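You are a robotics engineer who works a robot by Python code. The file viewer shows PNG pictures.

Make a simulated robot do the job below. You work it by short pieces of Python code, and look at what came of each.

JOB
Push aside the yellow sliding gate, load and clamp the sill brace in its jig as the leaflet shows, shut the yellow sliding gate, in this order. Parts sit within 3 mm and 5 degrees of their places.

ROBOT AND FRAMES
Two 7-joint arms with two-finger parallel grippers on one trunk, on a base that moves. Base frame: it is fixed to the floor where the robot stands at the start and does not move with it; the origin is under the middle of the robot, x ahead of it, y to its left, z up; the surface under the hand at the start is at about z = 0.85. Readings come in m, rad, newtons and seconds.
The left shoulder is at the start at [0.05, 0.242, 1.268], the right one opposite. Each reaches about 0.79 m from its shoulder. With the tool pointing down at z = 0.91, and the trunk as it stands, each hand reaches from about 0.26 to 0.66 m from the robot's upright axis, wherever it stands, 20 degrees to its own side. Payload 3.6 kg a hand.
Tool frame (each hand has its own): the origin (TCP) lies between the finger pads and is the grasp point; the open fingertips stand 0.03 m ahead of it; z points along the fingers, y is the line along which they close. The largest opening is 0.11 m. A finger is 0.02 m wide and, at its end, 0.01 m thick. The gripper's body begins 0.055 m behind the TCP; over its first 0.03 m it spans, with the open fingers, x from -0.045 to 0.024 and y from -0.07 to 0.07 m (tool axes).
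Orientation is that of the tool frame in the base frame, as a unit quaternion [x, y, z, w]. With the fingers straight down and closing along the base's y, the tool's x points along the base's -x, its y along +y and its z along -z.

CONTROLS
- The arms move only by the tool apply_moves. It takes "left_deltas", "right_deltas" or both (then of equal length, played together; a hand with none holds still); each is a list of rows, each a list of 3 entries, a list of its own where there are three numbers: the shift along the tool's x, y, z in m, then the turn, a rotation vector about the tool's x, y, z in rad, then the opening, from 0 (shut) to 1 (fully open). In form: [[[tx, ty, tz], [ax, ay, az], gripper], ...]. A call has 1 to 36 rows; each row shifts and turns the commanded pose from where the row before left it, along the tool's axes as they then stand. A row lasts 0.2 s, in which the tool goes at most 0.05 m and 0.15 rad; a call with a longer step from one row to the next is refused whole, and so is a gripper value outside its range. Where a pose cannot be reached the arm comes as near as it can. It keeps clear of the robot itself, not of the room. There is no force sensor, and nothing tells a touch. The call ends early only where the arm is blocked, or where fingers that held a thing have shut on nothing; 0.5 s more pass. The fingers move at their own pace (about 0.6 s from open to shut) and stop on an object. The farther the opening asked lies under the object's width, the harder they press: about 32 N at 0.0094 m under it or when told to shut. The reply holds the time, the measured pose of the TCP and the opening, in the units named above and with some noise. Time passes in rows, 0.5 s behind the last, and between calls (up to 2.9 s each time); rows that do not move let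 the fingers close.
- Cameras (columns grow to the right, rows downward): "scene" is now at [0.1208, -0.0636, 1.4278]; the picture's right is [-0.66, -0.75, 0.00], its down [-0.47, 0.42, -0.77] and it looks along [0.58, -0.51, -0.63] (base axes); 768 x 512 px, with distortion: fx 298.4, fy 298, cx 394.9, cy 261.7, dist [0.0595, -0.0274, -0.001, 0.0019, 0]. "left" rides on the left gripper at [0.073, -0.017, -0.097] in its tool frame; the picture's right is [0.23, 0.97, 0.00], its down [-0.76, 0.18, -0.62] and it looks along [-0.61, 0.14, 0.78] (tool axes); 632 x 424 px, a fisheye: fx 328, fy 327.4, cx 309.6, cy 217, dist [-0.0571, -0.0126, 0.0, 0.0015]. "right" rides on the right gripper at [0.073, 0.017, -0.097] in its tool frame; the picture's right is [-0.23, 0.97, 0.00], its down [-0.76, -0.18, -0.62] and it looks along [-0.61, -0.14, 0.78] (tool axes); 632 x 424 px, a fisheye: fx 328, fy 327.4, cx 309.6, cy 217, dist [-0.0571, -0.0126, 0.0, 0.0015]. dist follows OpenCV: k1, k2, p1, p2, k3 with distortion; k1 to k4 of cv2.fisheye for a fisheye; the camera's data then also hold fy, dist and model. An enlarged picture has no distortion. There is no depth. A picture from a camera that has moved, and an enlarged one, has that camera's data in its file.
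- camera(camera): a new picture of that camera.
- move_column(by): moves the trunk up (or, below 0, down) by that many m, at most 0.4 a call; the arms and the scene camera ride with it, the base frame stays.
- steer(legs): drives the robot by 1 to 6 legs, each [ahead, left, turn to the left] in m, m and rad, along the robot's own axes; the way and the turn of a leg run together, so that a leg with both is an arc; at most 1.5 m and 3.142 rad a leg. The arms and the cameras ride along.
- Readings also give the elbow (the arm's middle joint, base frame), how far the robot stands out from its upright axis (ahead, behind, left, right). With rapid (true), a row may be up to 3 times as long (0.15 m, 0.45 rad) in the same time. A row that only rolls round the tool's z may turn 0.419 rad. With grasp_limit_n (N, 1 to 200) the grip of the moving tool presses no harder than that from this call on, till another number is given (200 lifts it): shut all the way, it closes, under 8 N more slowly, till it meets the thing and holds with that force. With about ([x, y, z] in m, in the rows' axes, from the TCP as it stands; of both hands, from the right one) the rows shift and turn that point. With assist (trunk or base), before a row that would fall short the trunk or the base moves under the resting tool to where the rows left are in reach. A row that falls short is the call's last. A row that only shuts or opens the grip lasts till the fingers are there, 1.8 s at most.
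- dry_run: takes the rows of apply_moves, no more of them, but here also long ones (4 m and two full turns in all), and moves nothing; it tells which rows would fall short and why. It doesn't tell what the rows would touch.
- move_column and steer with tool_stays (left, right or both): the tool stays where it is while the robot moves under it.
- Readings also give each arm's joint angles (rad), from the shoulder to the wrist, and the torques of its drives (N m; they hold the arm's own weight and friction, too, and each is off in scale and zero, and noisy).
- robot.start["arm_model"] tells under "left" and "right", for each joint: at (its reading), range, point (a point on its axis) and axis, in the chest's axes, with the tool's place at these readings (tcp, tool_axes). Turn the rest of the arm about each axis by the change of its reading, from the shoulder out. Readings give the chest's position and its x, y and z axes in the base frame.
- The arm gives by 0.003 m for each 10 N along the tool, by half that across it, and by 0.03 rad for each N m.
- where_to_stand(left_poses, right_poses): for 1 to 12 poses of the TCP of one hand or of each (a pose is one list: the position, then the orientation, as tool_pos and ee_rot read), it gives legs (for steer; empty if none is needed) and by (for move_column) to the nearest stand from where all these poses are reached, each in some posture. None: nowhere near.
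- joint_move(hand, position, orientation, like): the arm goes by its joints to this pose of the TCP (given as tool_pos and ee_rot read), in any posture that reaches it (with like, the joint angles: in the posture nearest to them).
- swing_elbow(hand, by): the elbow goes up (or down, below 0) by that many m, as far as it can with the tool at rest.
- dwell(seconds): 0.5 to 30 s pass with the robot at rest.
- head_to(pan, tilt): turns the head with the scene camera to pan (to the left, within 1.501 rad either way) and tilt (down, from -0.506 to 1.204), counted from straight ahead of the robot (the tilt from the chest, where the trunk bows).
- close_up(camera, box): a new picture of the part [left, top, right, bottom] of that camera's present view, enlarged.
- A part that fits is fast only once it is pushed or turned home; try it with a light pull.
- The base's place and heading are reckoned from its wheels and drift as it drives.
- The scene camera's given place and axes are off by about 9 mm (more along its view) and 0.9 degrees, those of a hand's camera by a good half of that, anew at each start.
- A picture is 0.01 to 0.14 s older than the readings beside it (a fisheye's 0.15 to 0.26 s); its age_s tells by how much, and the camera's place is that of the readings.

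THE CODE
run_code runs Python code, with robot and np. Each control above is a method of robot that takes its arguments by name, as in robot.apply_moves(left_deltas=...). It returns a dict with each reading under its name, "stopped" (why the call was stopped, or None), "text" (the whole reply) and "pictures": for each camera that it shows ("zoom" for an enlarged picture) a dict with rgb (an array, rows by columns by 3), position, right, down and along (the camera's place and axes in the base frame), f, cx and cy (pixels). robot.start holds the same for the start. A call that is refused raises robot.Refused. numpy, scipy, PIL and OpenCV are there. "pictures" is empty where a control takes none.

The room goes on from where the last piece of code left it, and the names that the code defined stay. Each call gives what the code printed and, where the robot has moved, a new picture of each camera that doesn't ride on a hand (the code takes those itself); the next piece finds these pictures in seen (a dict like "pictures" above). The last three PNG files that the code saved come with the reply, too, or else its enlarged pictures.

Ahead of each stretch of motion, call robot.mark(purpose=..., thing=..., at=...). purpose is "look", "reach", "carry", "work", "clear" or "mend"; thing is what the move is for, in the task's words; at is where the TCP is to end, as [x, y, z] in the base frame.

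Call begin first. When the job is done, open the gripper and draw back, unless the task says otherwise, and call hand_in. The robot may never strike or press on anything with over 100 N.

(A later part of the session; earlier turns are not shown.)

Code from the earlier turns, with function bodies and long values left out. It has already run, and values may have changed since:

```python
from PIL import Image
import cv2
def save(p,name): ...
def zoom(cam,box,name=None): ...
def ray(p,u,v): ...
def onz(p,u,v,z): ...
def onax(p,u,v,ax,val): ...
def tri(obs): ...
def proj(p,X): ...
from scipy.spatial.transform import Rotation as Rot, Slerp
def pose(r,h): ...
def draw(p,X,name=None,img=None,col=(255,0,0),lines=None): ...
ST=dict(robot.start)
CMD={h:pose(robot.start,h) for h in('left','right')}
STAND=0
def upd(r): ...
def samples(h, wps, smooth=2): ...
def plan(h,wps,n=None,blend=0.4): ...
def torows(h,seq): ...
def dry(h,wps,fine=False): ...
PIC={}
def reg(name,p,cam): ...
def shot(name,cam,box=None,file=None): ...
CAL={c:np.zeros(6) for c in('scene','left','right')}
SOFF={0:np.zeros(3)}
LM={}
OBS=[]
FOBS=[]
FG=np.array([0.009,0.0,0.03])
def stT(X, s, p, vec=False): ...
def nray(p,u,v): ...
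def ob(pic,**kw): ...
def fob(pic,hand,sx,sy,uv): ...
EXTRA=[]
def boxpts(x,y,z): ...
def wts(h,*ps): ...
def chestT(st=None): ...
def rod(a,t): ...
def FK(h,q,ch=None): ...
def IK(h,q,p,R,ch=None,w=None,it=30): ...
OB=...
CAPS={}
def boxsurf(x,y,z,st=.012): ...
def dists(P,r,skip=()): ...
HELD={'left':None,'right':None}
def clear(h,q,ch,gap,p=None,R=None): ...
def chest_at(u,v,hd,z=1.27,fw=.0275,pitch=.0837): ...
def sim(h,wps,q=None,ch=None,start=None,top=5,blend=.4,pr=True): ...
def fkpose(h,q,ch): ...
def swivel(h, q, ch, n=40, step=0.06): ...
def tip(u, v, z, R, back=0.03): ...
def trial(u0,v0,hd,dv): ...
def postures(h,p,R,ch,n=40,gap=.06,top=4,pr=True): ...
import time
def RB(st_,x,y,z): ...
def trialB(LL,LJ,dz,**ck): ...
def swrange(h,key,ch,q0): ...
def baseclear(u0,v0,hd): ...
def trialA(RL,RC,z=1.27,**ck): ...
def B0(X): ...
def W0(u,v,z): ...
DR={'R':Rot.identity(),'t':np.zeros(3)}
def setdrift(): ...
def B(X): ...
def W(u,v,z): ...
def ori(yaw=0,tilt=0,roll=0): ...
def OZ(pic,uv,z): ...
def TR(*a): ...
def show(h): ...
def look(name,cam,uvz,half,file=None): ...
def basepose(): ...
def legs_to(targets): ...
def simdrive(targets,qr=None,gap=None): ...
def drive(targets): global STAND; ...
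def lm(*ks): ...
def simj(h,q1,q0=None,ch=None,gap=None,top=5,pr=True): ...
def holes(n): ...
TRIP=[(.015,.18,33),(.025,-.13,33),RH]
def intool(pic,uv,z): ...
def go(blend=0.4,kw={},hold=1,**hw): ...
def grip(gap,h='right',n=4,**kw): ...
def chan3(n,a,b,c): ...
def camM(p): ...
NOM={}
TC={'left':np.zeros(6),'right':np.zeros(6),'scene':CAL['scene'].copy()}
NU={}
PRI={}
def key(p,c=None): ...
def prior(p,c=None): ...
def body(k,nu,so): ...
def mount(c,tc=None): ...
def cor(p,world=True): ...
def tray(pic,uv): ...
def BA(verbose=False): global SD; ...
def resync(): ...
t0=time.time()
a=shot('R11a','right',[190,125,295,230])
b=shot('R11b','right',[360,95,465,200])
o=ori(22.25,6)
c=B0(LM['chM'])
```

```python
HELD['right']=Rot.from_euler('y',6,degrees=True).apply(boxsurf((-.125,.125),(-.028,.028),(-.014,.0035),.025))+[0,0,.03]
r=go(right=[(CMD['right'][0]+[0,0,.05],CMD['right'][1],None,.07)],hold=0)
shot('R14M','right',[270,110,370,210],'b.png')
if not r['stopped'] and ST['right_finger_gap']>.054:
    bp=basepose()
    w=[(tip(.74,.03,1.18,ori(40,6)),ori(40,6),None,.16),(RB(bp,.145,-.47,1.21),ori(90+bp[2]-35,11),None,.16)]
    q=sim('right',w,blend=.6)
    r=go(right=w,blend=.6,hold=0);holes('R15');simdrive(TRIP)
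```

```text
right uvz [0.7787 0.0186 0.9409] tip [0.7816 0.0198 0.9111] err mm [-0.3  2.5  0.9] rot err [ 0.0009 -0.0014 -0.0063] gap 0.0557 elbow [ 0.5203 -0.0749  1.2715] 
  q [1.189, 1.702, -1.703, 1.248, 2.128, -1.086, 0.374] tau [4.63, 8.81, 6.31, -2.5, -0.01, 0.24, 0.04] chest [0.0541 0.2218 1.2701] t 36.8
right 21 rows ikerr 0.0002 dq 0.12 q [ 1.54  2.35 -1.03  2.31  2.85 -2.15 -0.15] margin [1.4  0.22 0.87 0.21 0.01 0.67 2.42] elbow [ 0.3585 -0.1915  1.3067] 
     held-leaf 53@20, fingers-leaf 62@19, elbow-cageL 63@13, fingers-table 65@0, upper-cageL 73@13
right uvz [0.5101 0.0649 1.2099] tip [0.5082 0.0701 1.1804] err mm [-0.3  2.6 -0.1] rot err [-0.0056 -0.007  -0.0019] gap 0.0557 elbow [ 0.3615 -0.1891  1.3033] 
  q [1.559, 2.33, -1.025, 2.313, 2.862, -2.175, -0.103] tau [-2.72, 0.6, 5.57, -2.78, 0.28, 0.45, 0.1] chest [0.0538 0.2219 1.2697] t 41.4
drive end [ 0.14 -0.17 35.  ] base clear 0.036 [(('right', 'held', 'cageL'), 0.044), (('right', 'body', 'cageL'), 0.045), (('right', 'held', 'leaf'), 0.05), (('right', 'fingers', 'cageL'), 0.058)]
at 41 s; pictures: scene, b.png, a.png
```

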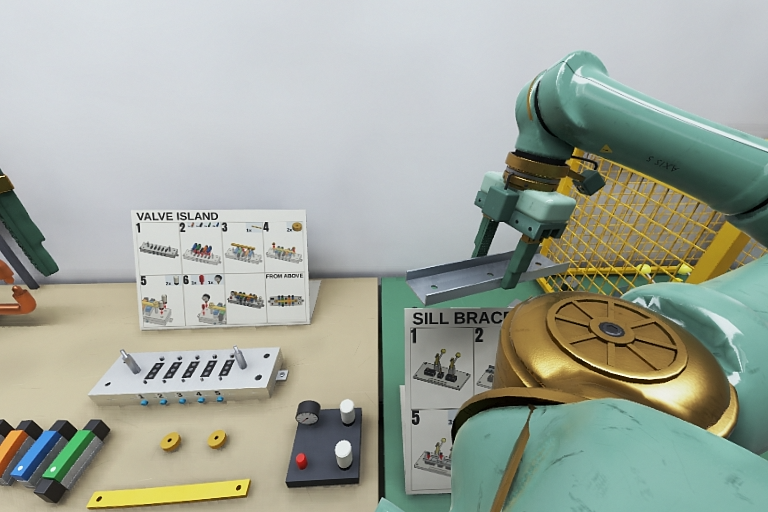

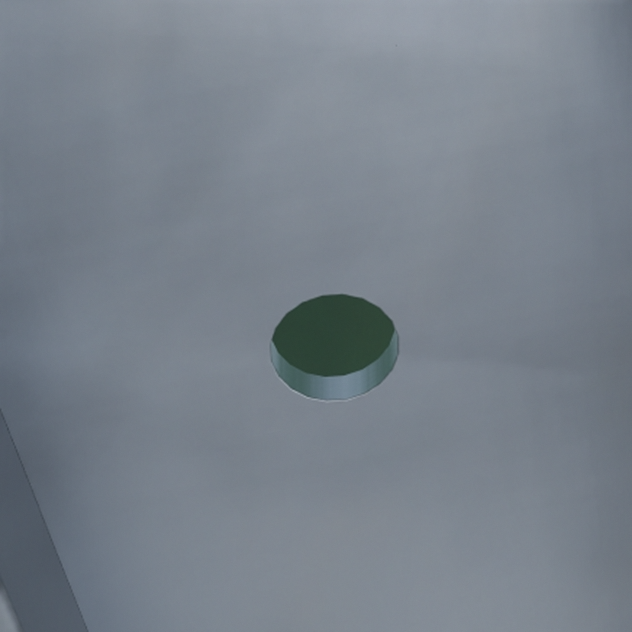

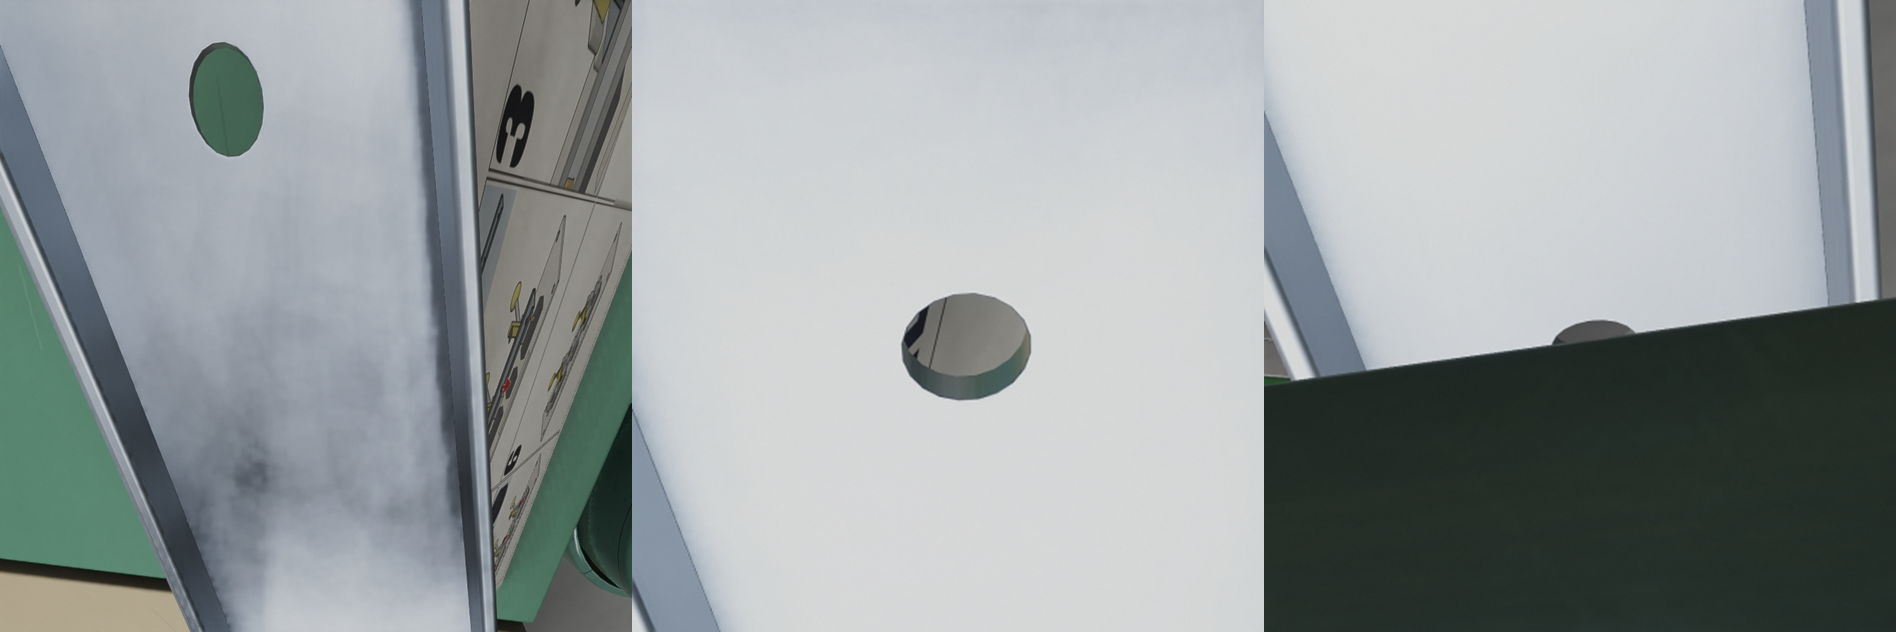

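```python
r=drive(TRIP);setdrift()
shot('R16','right',file='a.png');look('S16','scene',(.66,-.53,.90),95,'b.png')
o2=ori(90.4,6)
w=[(tip(.625,-.5385,1.07,o2),o2,None,.16),(tip(.648,-.5385,.975,o2),o2,None,.1)]
q=sim('right',w);dry('right',w+[(tip(.648,-.5385,.898,o2),o2)],True)
```

```text
stopped None base [ 0.1383 -0.1701 34.7597] stand 3
right uvz [ 0.5275 -0.4739  1.2098] tip [ 0.5276 -0.4683  1.1803] err mm [0. 0. 0.] rot err [0. 0. 0.] gap 0.0557 elbow [ 0.2986 -0.6574  1.3031] 
  q [1.56, 2.33, -1.026, 2.314, 2.861, -2.175, -0.101] tau [-2.08, 1.3, 5.89, -2.38, 0.17, 0.36, 0.09] chest [ 0.1641 -0.156   1.2694] t 47.3
right 12 rows ikerr 0.0002 dq 0.11 q [ 2.04  2.13 -1.98  1.87  2.03 -1.84 -0.61] margin [0.92 0.24 0.58 0.21 0.03 0.68 2.4 ] elbow [ 0.3711 -0.6451  1.203 ] 
     held-padR 16@11, held-padL 17@11, held-armR 35@11, held-armL 36@11, held-postR 48@11
every row is in reach
at 47 s; pictures: scene, a.png, b.png
```

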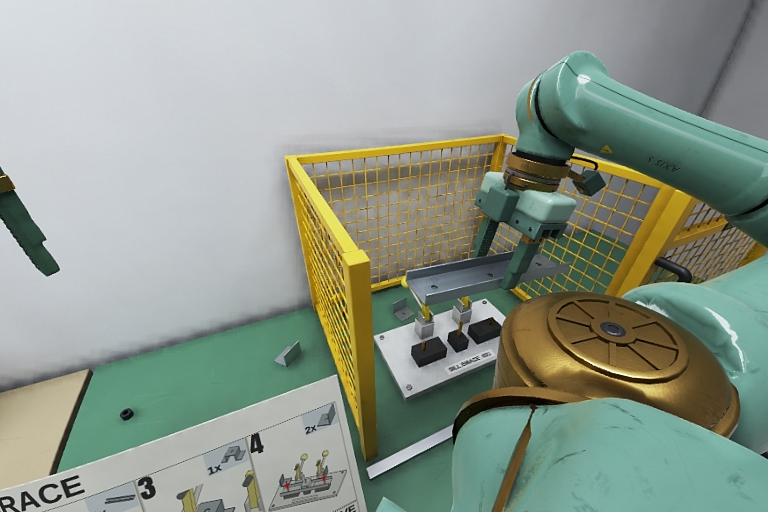

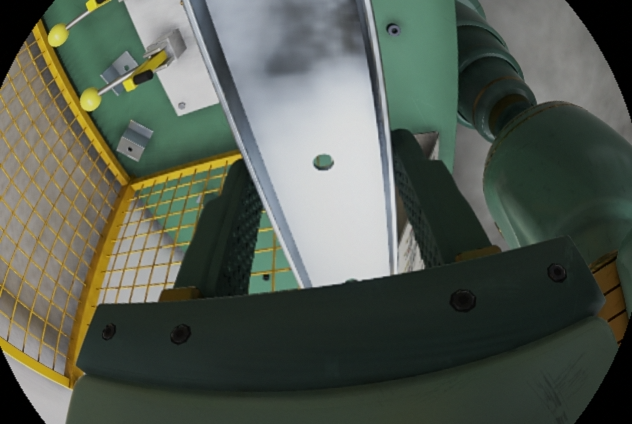

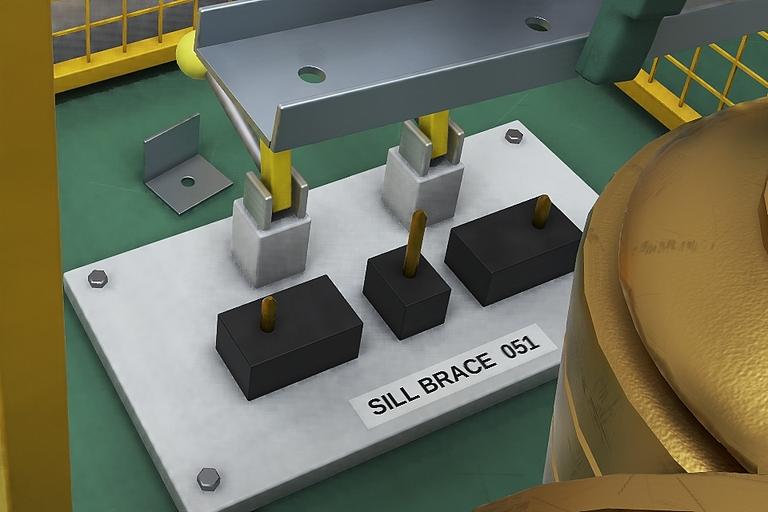

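```python
shot('R16h','right',[85,90,195,195],'a.png');shot('R16b','right',[75,10,200,120],'b.png');look('S16l','scene',(.7,-.1,.90),150,'c.png')
ob('S16',boltBL=(97.5,278),boltFL=(208,479),boltBR=(515,134),pinL=(269,296),pinM=(421,210),pinR=(545,195),bLFL=(250,370),bLFR=(363,322),bLBL=(217,315),bLBR=(328,275),bMFL=(404,313),bMFR=(451,292),bMBL=(367,259),bRFL=(492,274),bRBL=(452,228),labL=(369,429),angBhole=(188,181.5),angBfl=(180,213),angBfr=(232,182),angBtl=(144,141),angBtr=(199,114))
BA();print(SOFF[STAND],basepose())
```

```text
rms 0.67 [(('S16', 'bMFL'), 3.9, 3.3), (('R11b', -1, 1), 2.8, 0.8), (('S4l', 'leafTR'), 1.7, 1.6), (('S3j', 'bRBL'), 1.5, 1.3), (('R3b', 'padL'), 1.5, 1.1)]
[-0.0009 -0.0019 -0.0013] [ 0.1385 -0.1726 34.8651]
at 47 s; pictures: a.png, b.png, c.png
```

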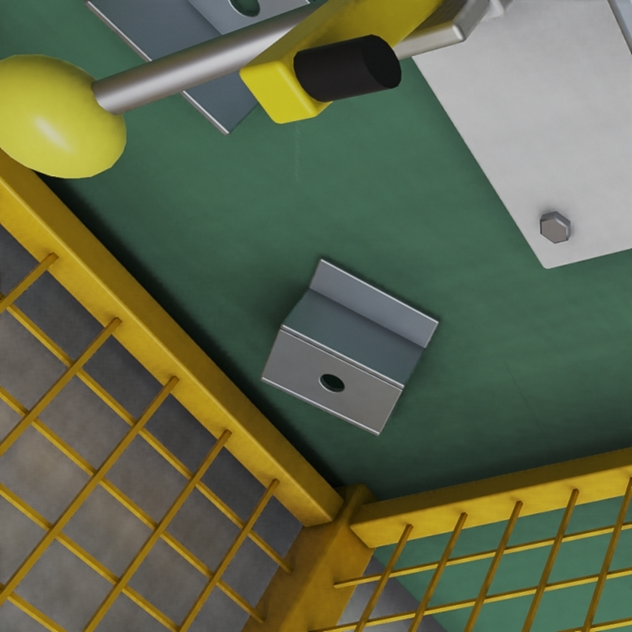

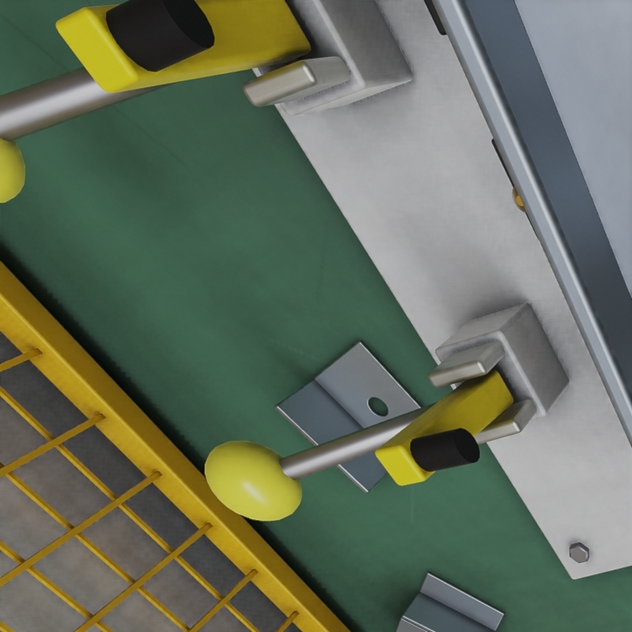

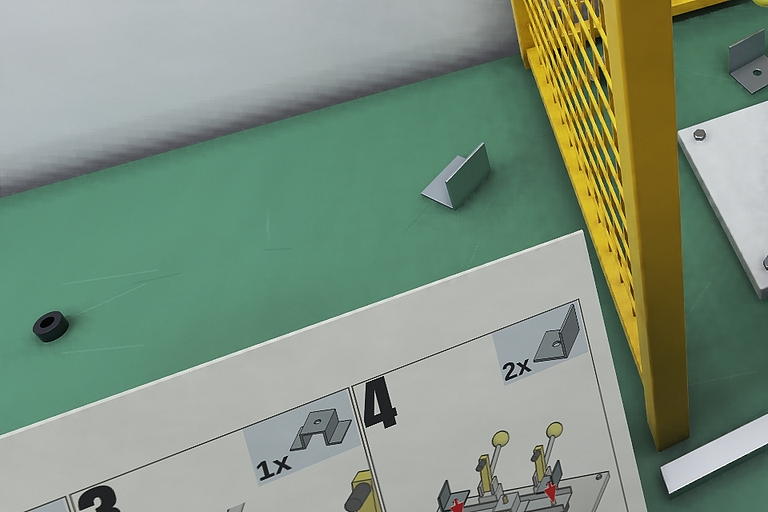

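```python
ob('S16',bMFL=None)
ob('S16l',ringB=(47.5,322),leafTR=(583,230),angAtl=(446,181),angAtr=(484,143),angAfl=(421,193),angAfr=(458,155))
ob('R16h',boltBL=(552.5,228.5),hathole=(332,382.5),angBtl=(228,132),hatA=(281,324),hatB=(404,385),hatC=(378,434),hatD=(262,379),hatE=(321,260),hatF=(439,321))
ob('R16b',angBhole=(377,406),angBtr=(277,407),angBfr=(361,342),ballL=(254,480));ob('R16',ringA=(394.5,30.5))
ob('L3h',hatA=(251,322),hatB=(372,295),hatC=(444,387),hatE=(265,231),hatF=(392,208));ob('R3b',hatB=(537,318),hatF=(513,255))
BA();lm('hathole','hatA','hatB','hatC','hatE','hatF','pinL','pinM','pinR');resync()
XC=chan3('R15',(226.5,99.5),(334.5,346.5),(332,343.5))
print('bottom hole',tray('R15M',(334,323)))
PM=B0(LM['pinM']);JY=np.degrees(np.arctan2(*(B0(LM['boltFL']+LM['boltBL']-LM['boltFR']-LM['boltBR']))[1::-1]));print(JY)
o2=ori(JY,6.1)
def place(X,u,v,z,R): return W(u,v,z)-R.apply(X)
w=[(place(XC[1],PM[0]-.015,PM[1],1.06,o2),o2,None,.16),(place(XC[1],PM[0],PM[1],.975,o2),o2,None,.1),(place(XC[1],PM[0],PM[1],.957,o2),o2,None,.05)]
q=sim('right',w)
r=go(right=w,blend=.6,hold=2)
shot('R17','right',file='a.png');look('S17','scene',(.65,-.53,.92),75,'b.png')
```

```text
rms 0.61 [(('R11b', -1, 1), 2.8, 0.8), (('S16', 'bMFR'), 1.7, 1.4), (('R3b', 'padL'), 1.6, 1.1), (('S4l', 'leafTR'), 1.6, 1.6), (('S3j', 'bRBL'), 1.5, 1.3)]
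hathole [ 0.8636 -0.344   0.8809]
hatA [ 0.867  -0.372   0.8781]
hatB [ 0.8364 -0.3345  0.8803]
hatC [ 0.8632 -0.3148  0.8805]
hatE [ 0.8498 -0.3831  0.8533]
hatF [ 0.8217 -0.3454  0.8526]
pinL [ 0.6483 -0.4438  0.9191]
pinM [ 0.6487 -0.5391  0.946 ]
pinR [ 0.6494 -0.6341  0.9189]
true-cmd mm [ 0.5  0.  -0.1] rot [-0.0004 -0.0006  0.0007] tip [ 0.5285 -0.4693  1.1803]
R15 [[ 0.0939 -0.0005  0.0211]
 [-0.0007  0.0001  0.0315]
 [-0.0954  0.0007  0.0419]] tilt 6.27646743615005
bottom hole (array([ 0.0679,  0.0095, -0.0925]), array([-0.4733, -0.0645,  0.8785]))
90.33581392921786
right 14 rows ikerr 0.0001 dq 0.11 q [ 2.06  2.13 -2.04  1.86  1.99 -1.78 -0.64] margin [0.91 0.24 0.53 0.21 0.03 0.68 2.36] elbow [ 0.3721 -0.6454  1.199 ] 
     held-padR 16@10, held-padL 17@10, held-postR 34@13, held-armR 34@12, held-postL 34@13
right uvz [ 0.6489 -0.5431  0.9878] tip [ 0.6489 -0.54    0.958 ] err mm [ 0.2  0.  -0.4] rot err [-0.0039  0.0007 -0.0022] gap 0.0557 elbow [ 0.3756 -0.6463  1.2048] 
  q [2.03, 2.122, -2.033, 1.859, 1.983, -1.752, -0.644] tau [0.48, -6.21, 8.09, 1.74, 0.24, 0.09, 0.06] chest [ 0.1651 -0.1601  1.2708] t 50.8
at 51 s; pictures: scene, a.png, b.png
```

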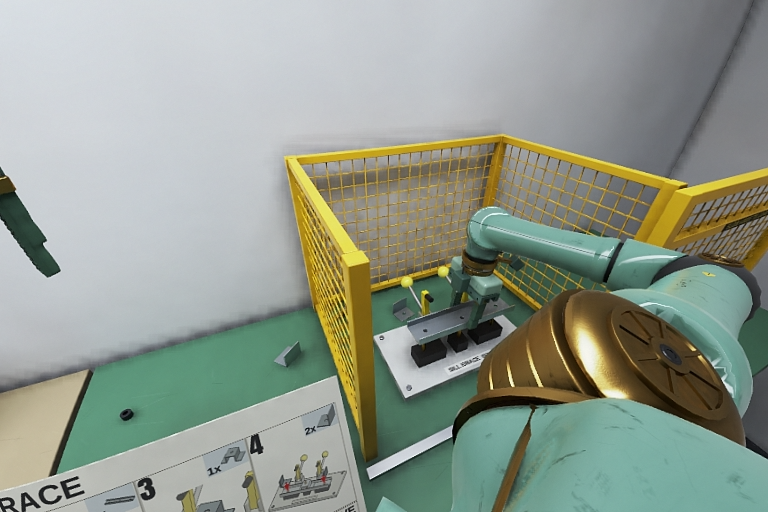

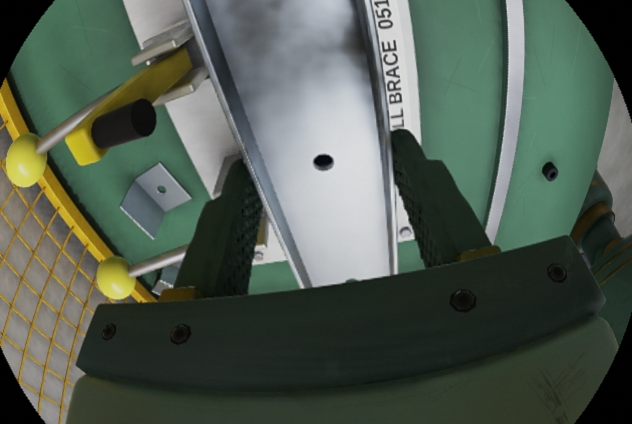

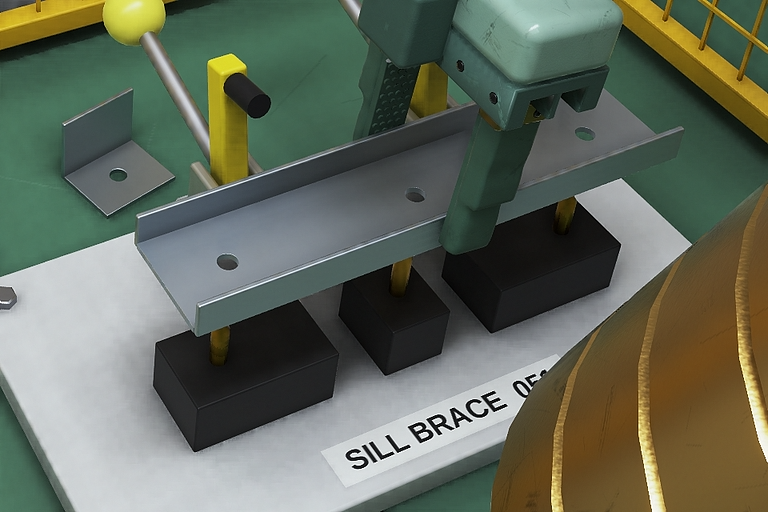

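```python
shot('R17w','right',[110,0,500,10],'a.png');shot('R17a','right',[240,130,430,300],'b.png');shot('R17b','right',[105,150,210,250],'c.png');look('R17r','right',B0(LM['ringA']),50)
holes_=shot('R17M','right',[270,110,370,210])
```

```text
at 51 s; pictures: a.png, b.png, c.png
```

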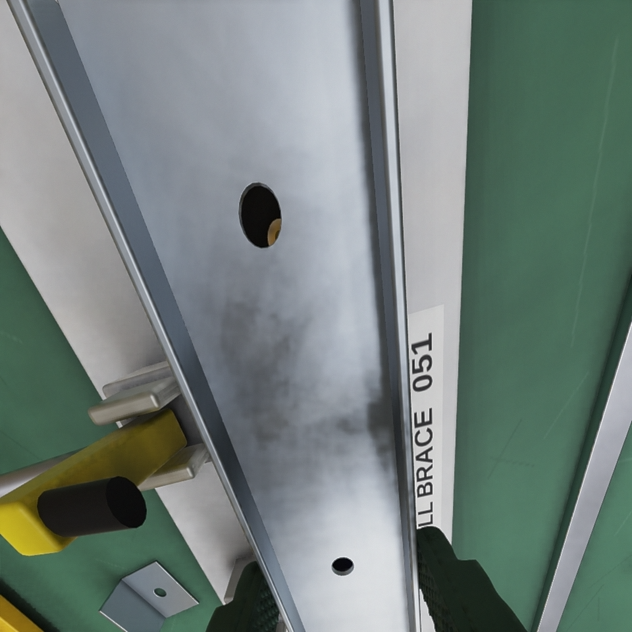

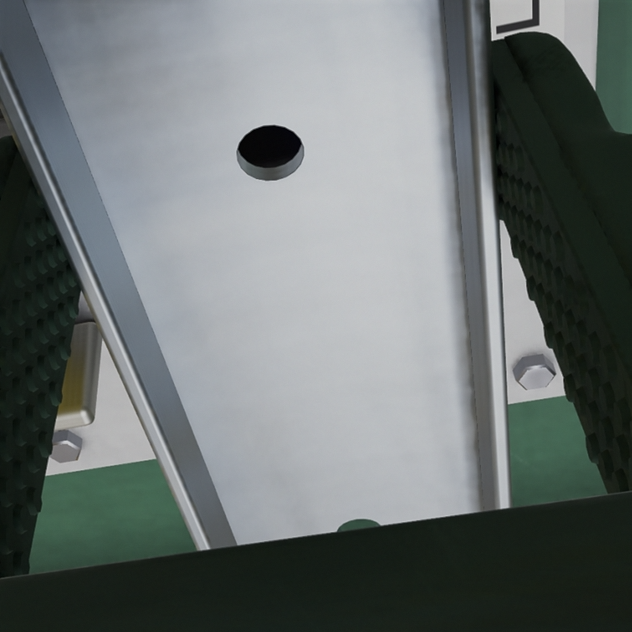

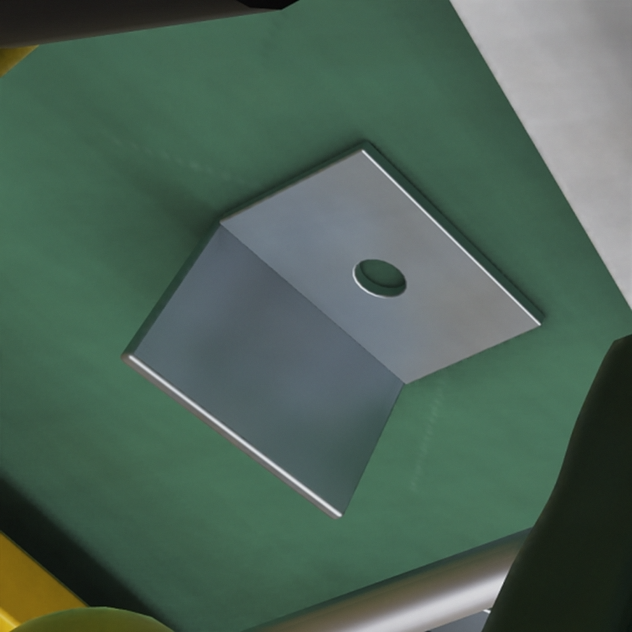

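```python
ob('R17w',labR=(443,305),c17R=(260.5,215),pinR=(274,232));ob('R17a',boltFL=(537,376),boltBL=(65,451),c17M=(270.5,153))
ob('R17b',angBhole=(379.5,278),angBfr=(362,149),angBfl=(541,325),angBtr=(125,357),angBtl=(339,519));ob('R17',ringA=(551.5,174.5))
ob('S17',c17L=(227.5,262),c17M=(414.5,194.5),c17R=(584.5,133.5),bLFL=(196,409),bLFR=(340,355),bLBL=(155,342),bMFL=(391,338),bMFR=(449,316),bRFL=(497,292),bRFR=(622,244),labL=(347,488),angBhole=(118,175),angBfl=(108,215),angBfr=(175,177))
shot('R17F','right',[297,225,397,325]);ob('R17F',c17L=(332,343.5))
BA(True);lm('c17L','c17M','c17R','pinL','pinM','pinR','bMFR');resync()
XC=chan3('R15',(226.5,99.5),(334.5,346.5),(332,343.5));print(B(CMD['right'][0]+CMD['right'][1].apply(XC)))
for k in 'LMR': print(k,np.round(B0(LM['c17'+k]-LM['pin'+k])*1000,2))
```

```text
rms 0.66 [(('R11b', -1, 1), 2.8, 0.8), (('S17', 'bMFL'), 2.5, 1.7), (('S17', 'bMFR'), 2.2, 1.5), (('S17', 'bRFL'), 1.9, 1.3), (('S4l', 'leafTR'), 1.7, 1.6)]
left [ 3.209   1.0606 -0.3489 -2.8249 -2.4315  0.5849] [0.3 0.5 0.8 2.3 1.8 1.4]
right [ -5.9315   2.3633   7.7211  -2.4564   3.6421 -13.3351] [0.2 0.4 0.7 1.5 1.4 1.1]
scene [  2.7754  -1.1053  -0.958    6.6539  -7.159  -17.8823] [0.9 1.  0.9 1.4 1.3 1.1]
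[0.0095 0.0009 0.03  ] {0: array([-0.,  0.,  0.]), 1: array([ 0.0008,  0.0004, -0.0021]), 2: array([ 0.0006,  0.0003, -0.003 ]), 3: array([-0.0007, -0.0009, -0.0015])} nu rms [0.0004 0.0003 0.0003 0.0004 0.0003 0.0004]
c17L [ 0.6481 -0.4443  0.9561]
c17M [ 0.6489 -0.5391  0.9566]
c17R [ 0.6496 -0.6341  0.9569]
pinL [ 0.6483 -0.4439  0.9189]
pinM [ 0.6487 -0.5391  0.946 ]
pinR [ 0.6497 -0.6344  0.9187]
bMFR [ 0.6284 -0.5542  0.8945]
true-cmd mm [ 0.2 -0.1 -0.7] rot [-0.0014  0.0006 -0.0033] tip [ 0.6491 -0.5399  0.9577]
R15 [[ 0.0939 -0.0005  0.0211]
 [-0.0008  0.0001  0.0315]
 [-0.0954  0.0007  0.042 ]] tilt 6.283266314898782
[[ 0.6498 -0.6342  0.9567]
 [ 0.649  -0.539   0.9563]
 [ 0.6482 -0.4438  0.9558]]
L [-0.18 -0.36 37.17]
M [ 0.26  0.05 10.54]
R [-0.07  0.3  38.22]
at 51 s; pictures: 209_zoom.png
```

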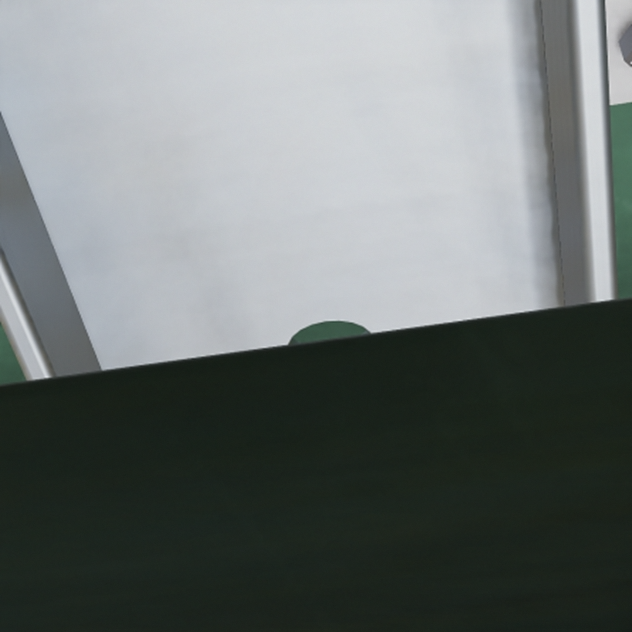

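```python
PM=B0(LM['pinM']);o2=ori(90.38,6.28)
r=go(right=[(place(XC[1],PM[0],PM[1],.95,o2),o2,None,.03),(place(XC[1],PM[0],PM[1],.9235,o2),o2,None,.03)],hold=1)
holes('R18');look('S18','scene',(.65,-.53,.91),66,'b.png')
```

```text
right uvz [ 0.6487 -0.5434  0.955 ] tip [ 0.6485 -0.5403  0.9252] err mm [-0.1 -0.1  0.2] rot err [-0.0047  0.0034  0.0044] gap 0.0557 elbow [ 0.3767 -0.6464  1.1912] 
  q [2.094, 2.126, -2.157, 1.819, 1.904, -1.674, -0.703] tau [0.68, -8.04, 8.13, 1.64, 0.17, 0.18, 0.11] chest [ 0.1651 -0.1576  1.2691] t 53.0
at 53 s; pictures: scene, a.png, b.png
```

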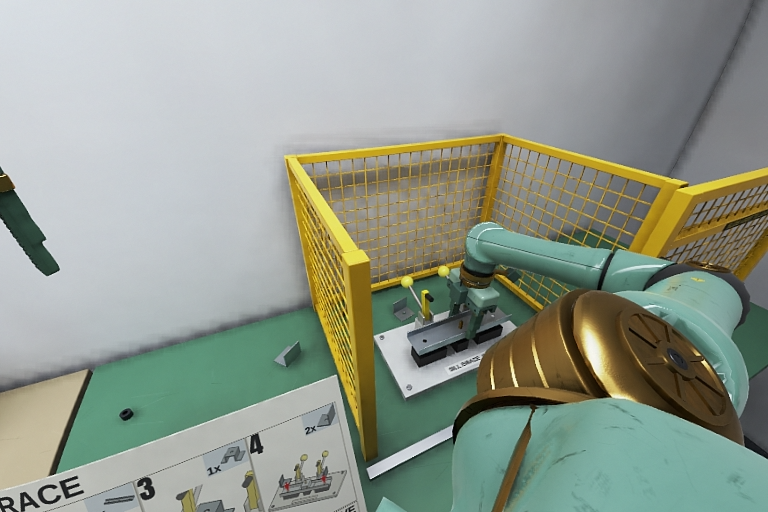

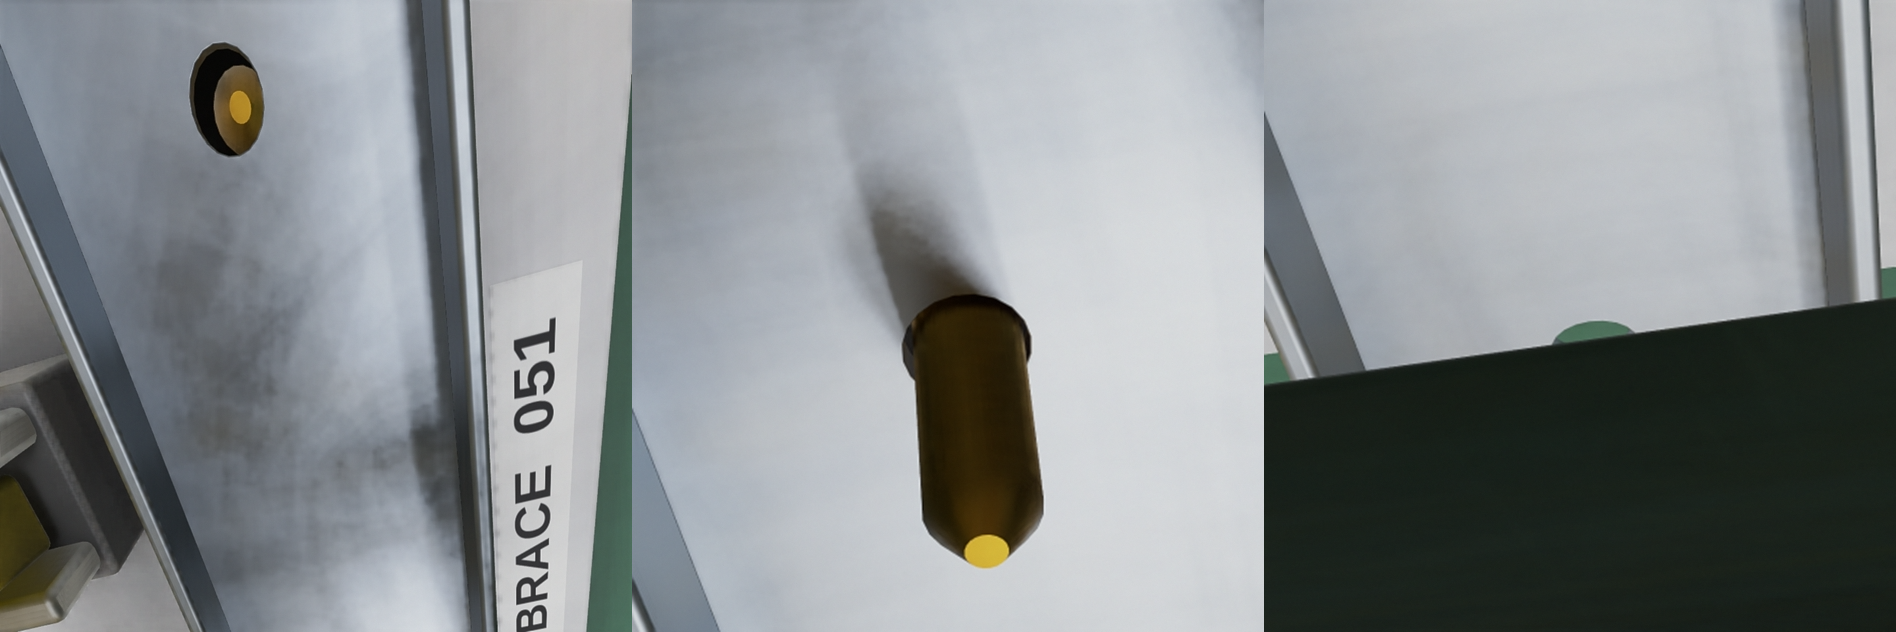

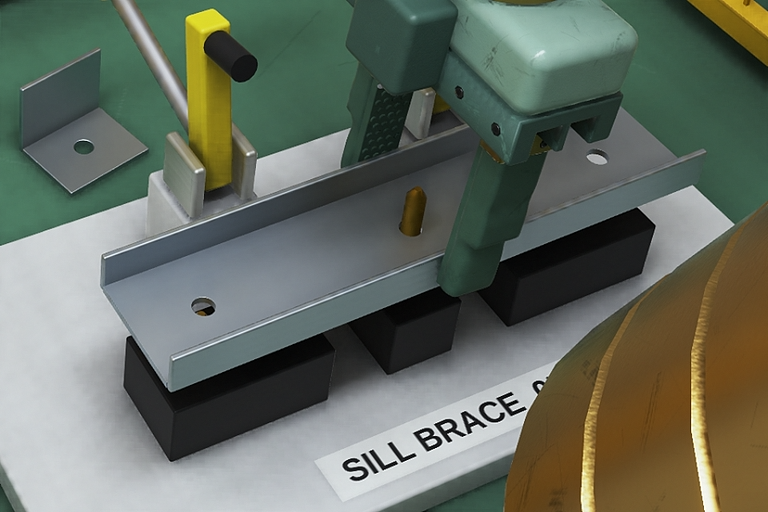

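```python
ob('R18N',pinR=(240,107),labR=(582,261),c18R=(227,99.5));ob('R18M',pinM=(354.5,551),c18M=(335,347));ob('R18F',c18L=(331,344))
ob('S18',c18L=(203.5,307),c18R=(597,157),c18M=(411,227),bLFL=(174,413),bLBL=(127,336),bMFL=(393,333),bRFR=(656,225),labL=(343,503),angBhole=(83.5,147.5),pinM=(418,188))
BA();lm('c18L','c18M','c18R');resync()
for k in 'LMR': print(k,np.round(B0(LM['c18'+k]-LM['pin'+k])*1000,2))
XC=chan3('R18',(227,99.5),(335,347),(331,344));print(B(CMD['right'][0]+CMD['right'][1].apply(XC)))
PM=B0(LM['pinM']);JY=np.degrees(np.arctan2(*(B0(LM['pinL']-LM['pinR']))[1::-1]));print(JY)
dy=np.degrees((XC[2,1]-XC[0,1])/.1904);o2=ori(JY-dy,6.28)
r=go(right=[(place(XC[1],PM[0],PM[1],.921,o2),o2,None,.008),(place(XC[1],PM[0],PM[1],.912,o2),o2,None,.015),(place(XC[1],PM[0],PM[1],.8968,o2),o2,None,.025)],hold=1)
holes('R19');look('S19','scene',(.65,-.53,.91),66,'b.png')
```

```text
rms 0.68 [(('S18', 'bMFL'), 3.3, 2.1), (('R11b', -1, 1), 2.9, 0.8), (('S17', 'bMFR'), 2.1, 1.5), (('S17', 'bMFL'), 2.0, 1.4), (('S17', 'bRFL'), 1.9, 1.3)]
c18L [ 0.6473 -0.4443  0.9233]
c18M [ 0.6488 -0.5396  0.9242]
c18R [ 0.6505 -0.6345  0.9236]
true-cmd mm [ 0.2 -0.1  0.2] rot [-0.005   0.0023  0.0046] tip [ 0.6489 -0.5402  0.9251]
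L [-0.97 -0.4   4.38]
M [  0.09  -0.45 -21.77]
R [ 0.98 -0.2   4.83]
R18 [[ 0.0938 -0.0004  0.0211]
 [-0.0008  0.0001  0.0315]
 [-0.0954  0.0006  0.042 ]] tilt 6.299164323340394
[[ 0.6504 -0.6344  0.9242]
 [ 0.6488 -0.5393  0.9237]
 [ 0.6473 -0.4441  0.9232]]
90.38806939826235
right uvz [ 0.649  -0.5426  0.9294] tip [ 0.649  -0.5393  0.8996] err mm [0.2 0.8 1.4] rot err [-0.0015  0.0015 -0.0007] gap 0.0557 elbow [ 0.3763 -0.6403  1.1815] 
  q [2.149, 2.131, -2.258, 1.782, 1.84, -1.597, -0.742] tau [0.75, -7.59, 6.58, 2.36, 0.19, 0.38, 0.07] chest [ 0.1648 -0.1575  1.2694] t 55.3
at 55 s; pictures: scene, a.png, b.png
```

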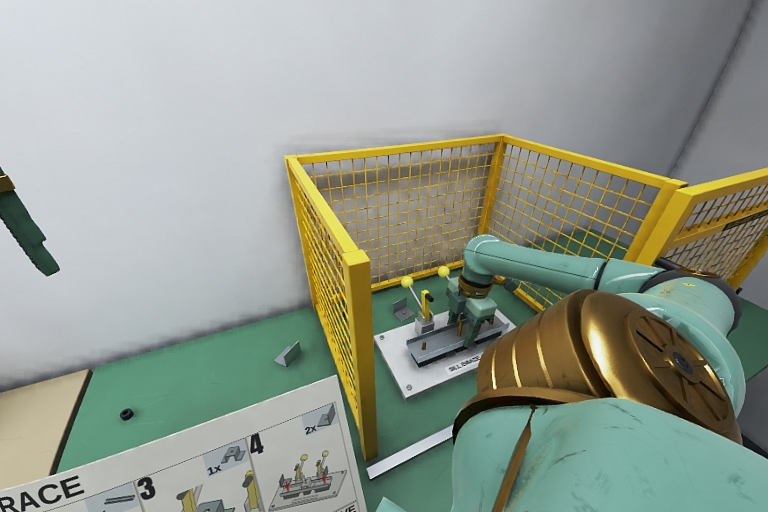

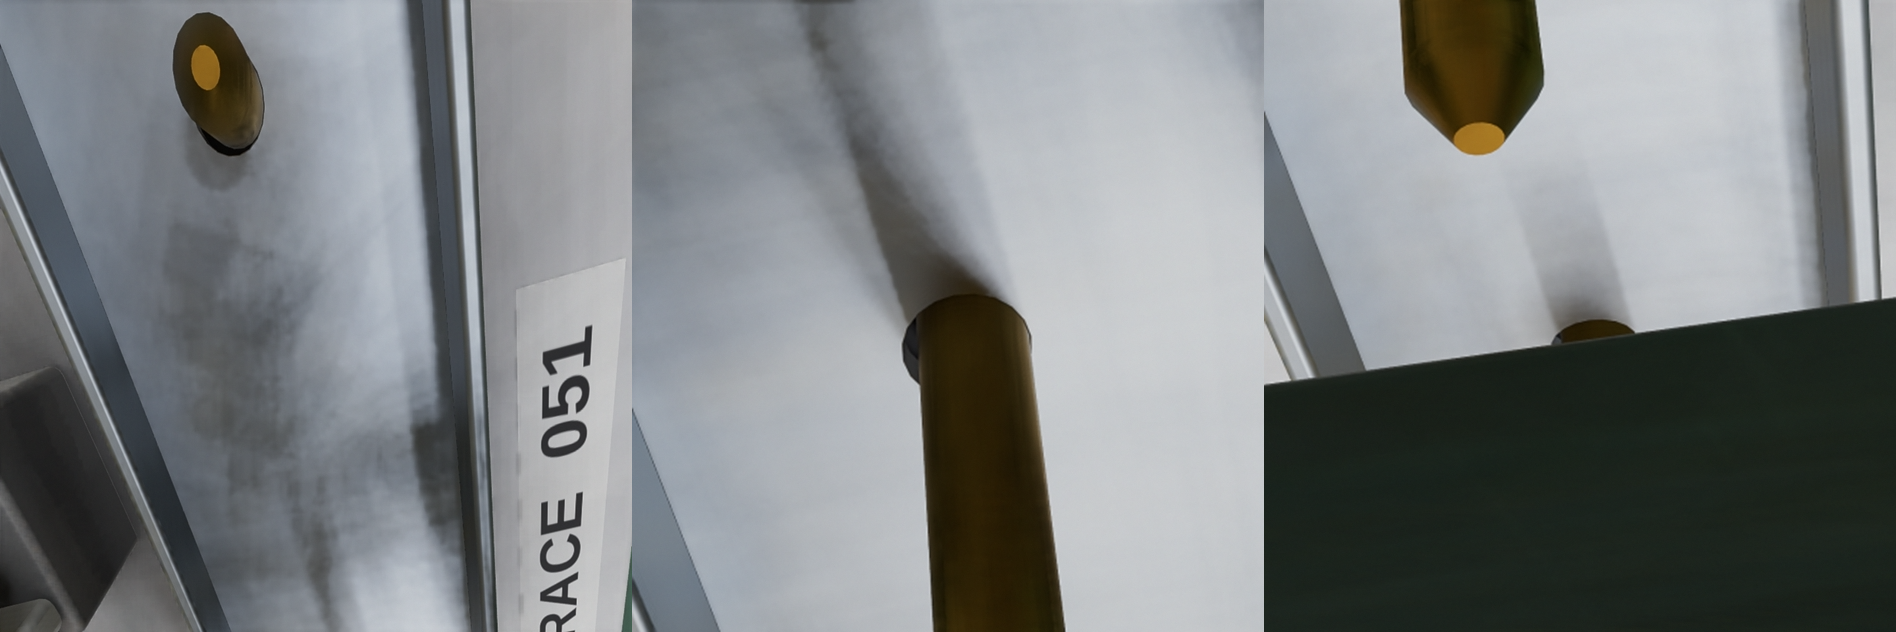

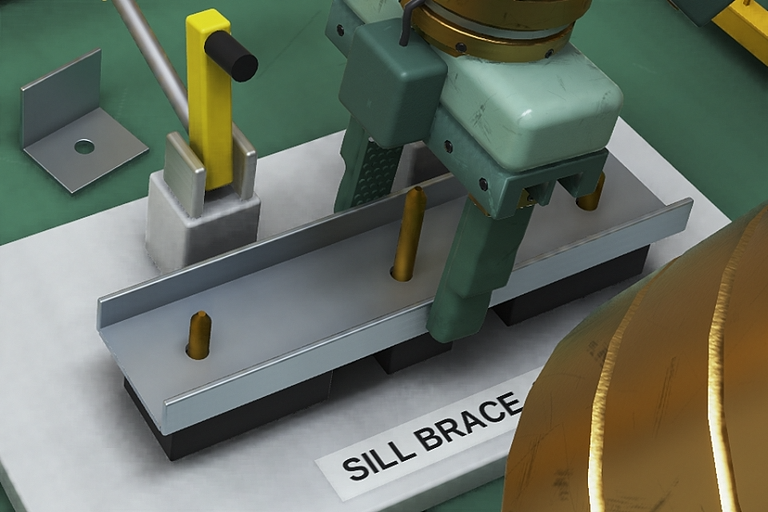

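```python
ob('S18',bMFL=None)
ob('R19F',pinM=(215,138));ob('R19N',pinR=(205.5,67),labR=(625,257));BA();resync();print(B(CMD['right'][0]+CMD['right'][1].apply(XC)))
print('cage mesh',[OZ('R16h',uv,.871) for uv in[(52,257),(117,322),(175,380),(227,434),(275,482),(409,527),(463,516),(518,504),(574,492)]])
HELD['right']=None
OB['chan']=((.62,-.665,.85),(.678,-.413,.897));CAPS['pinM']=((.6487,-.539,.9),(.6487,-.539,.942),.004);CAPS['pinL']=((.6483,-.444,.9),(.6483,-.444,.915),.004);CAPS['pinR']=((.6495,-.634,.9),(.6495,-.634,.915),.004)
HH=B0(LM['hathole']);o3=ori(36.6,7);ax=np.array([np.cos(np.radians(36.6)),np.sin(np.radians(36.6))]);G=HH[:2]-.007*ax
P,R=CMD['right']
w=[(P+[0,0,.001],R,.068,.002),(P+[0,0,.05],R,.068,.1),(P+W0(-.003,0,.145),R,.066),(tip(G[0]-.03,G[1]-.025,1.04,o3),o3,.064),(tip(G[0]-.004,G[1]-.003,.92,o3),o3,.062,.14)]
q=sim('right',w,top=10);dry('right',w+[(tip(*G,.869,o3),o3)],True)
sim('right',[(tip(*G,.869,o3),o3,.062)],q,None,w[-1][:2],top=8)
```

```text
rms 0.65 [(('R11b', -1, 1), 2.8, 0.8), (('S17', 'bMFL'), 2.5, 1.7), (('S17', 'bMFR'), 2.2, 1.5), (('S17', 'bRFL'), 1.9, 1.3), (('S4l', 'leafTR'), 1.7, 1.6)]
true-cmd mm [0.3 0.5 1.3] rot [-0.001   0.0003 -0.0009] tip [ 0.6491 -0.5397  0.8995]
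[[ 0.6496 -0.6339  0.8982]
 [ 0.649  -0.5387  0.8981]
 [ 0.6485 -0.4435  0.8979]]
cage mesh [array([ 0.9371, -0.416 ,  0.871 ]), array([ 0.9367, -0.3856,  0.871 ]), array([ 0.9363, -0.3558,  0.871 ]), array([ 0.9368, -0.3255,  0.871 ]), array([ 0.9364, -0.2959,  0.871 ]), array([ 0.8943, -0.2551,  0.871 ]), array([ 0.8643, -0.255 ,  0.871 ]), array([ 0.8341, -0.2554,  0.871 ]), array([ 0.8038, -0.2557,  0.871 ])]
right 21 rows ikerr 0.0002 dq 0.15 q [ 1.55  1.18 -1.88  1.19  2.04 -1.24  0.3 ] margin [0.82 0.43 0.31 0.61 0.64 0.89 2.26] elbow [ 0.5938 -0.4926  1.2446] 
     fingers-chan 2@0, fingers-pinM 2@0, fingers-blocks 3@0, body-padR 12@1, body-armR 15@0, body-cageL 15@20, fingers-postR 25@3, fingers-padR 28@3, body-padL 29@0, fingers-cageL 29@20
every row is in reach
right 4 rows ikerr 0.0002 dq 0.05 q [ 1.43  1.09 -1.89  1.05  2.06 -1.11  0.19] margin [1.43 1.39 0.68 1.02 0.8  1.64 2.72] elbow [ 0.602  -0.4697  1.221 ] 
     body-cageL 12@3, fingers-table 18@3, fingers-cageL 26@3, body-cageB 26@3, fore-cageL 26@3, wrist-cageL 29@3, flange-cageL 36@3, fore-cageB 37@3
at 55 s; pictures: scene
```

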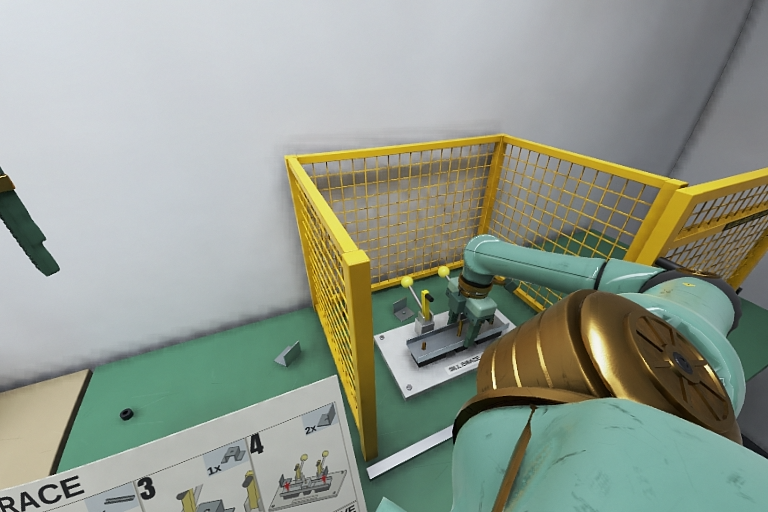

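```python
print('post foot',[OZ('S16l',uv,.85) for uv in[(659,452),(690,437),(646,418)]])
OB['cageL']=((.498,-.275,.85),(.952,-.238,1.274));OB['cageB']=((.926,-.825,.85),(.952,-.24,1.274))
robot.mark(purpose='clear',thing='sill brace channel',at=w[2][0].tolist())
r=grip(.068,n=2)
robot.mark(purpose='reach',thing='top hat',at=tip(*G,.869,o3).tolist())
if ST['right_finger_gap']>.062:
    r=go(right=w[1:],hold=2)
    shot('R20','right',file='a.png');look('R20h','right',HH,75,'b.png');look('S20','scene',(.72,-.46,.95),110,'c.png')
```

```text
post foot [array([ 0.5075, -0.2535,  0.85  ]), array([ 0.5075, -0.2762,  0.85  ]), array([ 0.5316, -0.2525,  0.85  ])]
stopped None
right uvz [ 0.6488 -0.5416  0.9283] tip [ 0.6489 -0.5381  0.8985] err mm [-0.4  1.3 -1. ] rot err [ 0.0086 -0.0033  0.    ] gap 0.0676 elbow [ 0.3755 -0.6401  1.1809] 
  q [2.152, 2.136, -2.26, 1.78, 1.841, -1.592, -0.752] tau [0.46, -7.86, 6.11, 1.69, 0.09, 0.1, 0.05] chest [ 0.1647 -0.1573  1.2693] t 56.1
right uvz [ 0.8508 -0.3531  0.9484] tip [ 0.8538 -0.3509  0.9186] err mm [ 0.   0.3 -1.4] rot err [ 0.001  -0.002  -0.0043] gap 0.0616 elbow [ 0.5947 -0.4927  1.2434] 
  q [1.56, 1.192, -1.885, 1.201, 2.037, -1.243, 0.305] tau [12.9, 1.38, 5.46, -0.99, 0.01, 0.08, 0.02] chest [ 0.1633 -0.1573  1.2675] t 61.0
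at 61 s; pictures: scene, a.png, b.png, c.png
```

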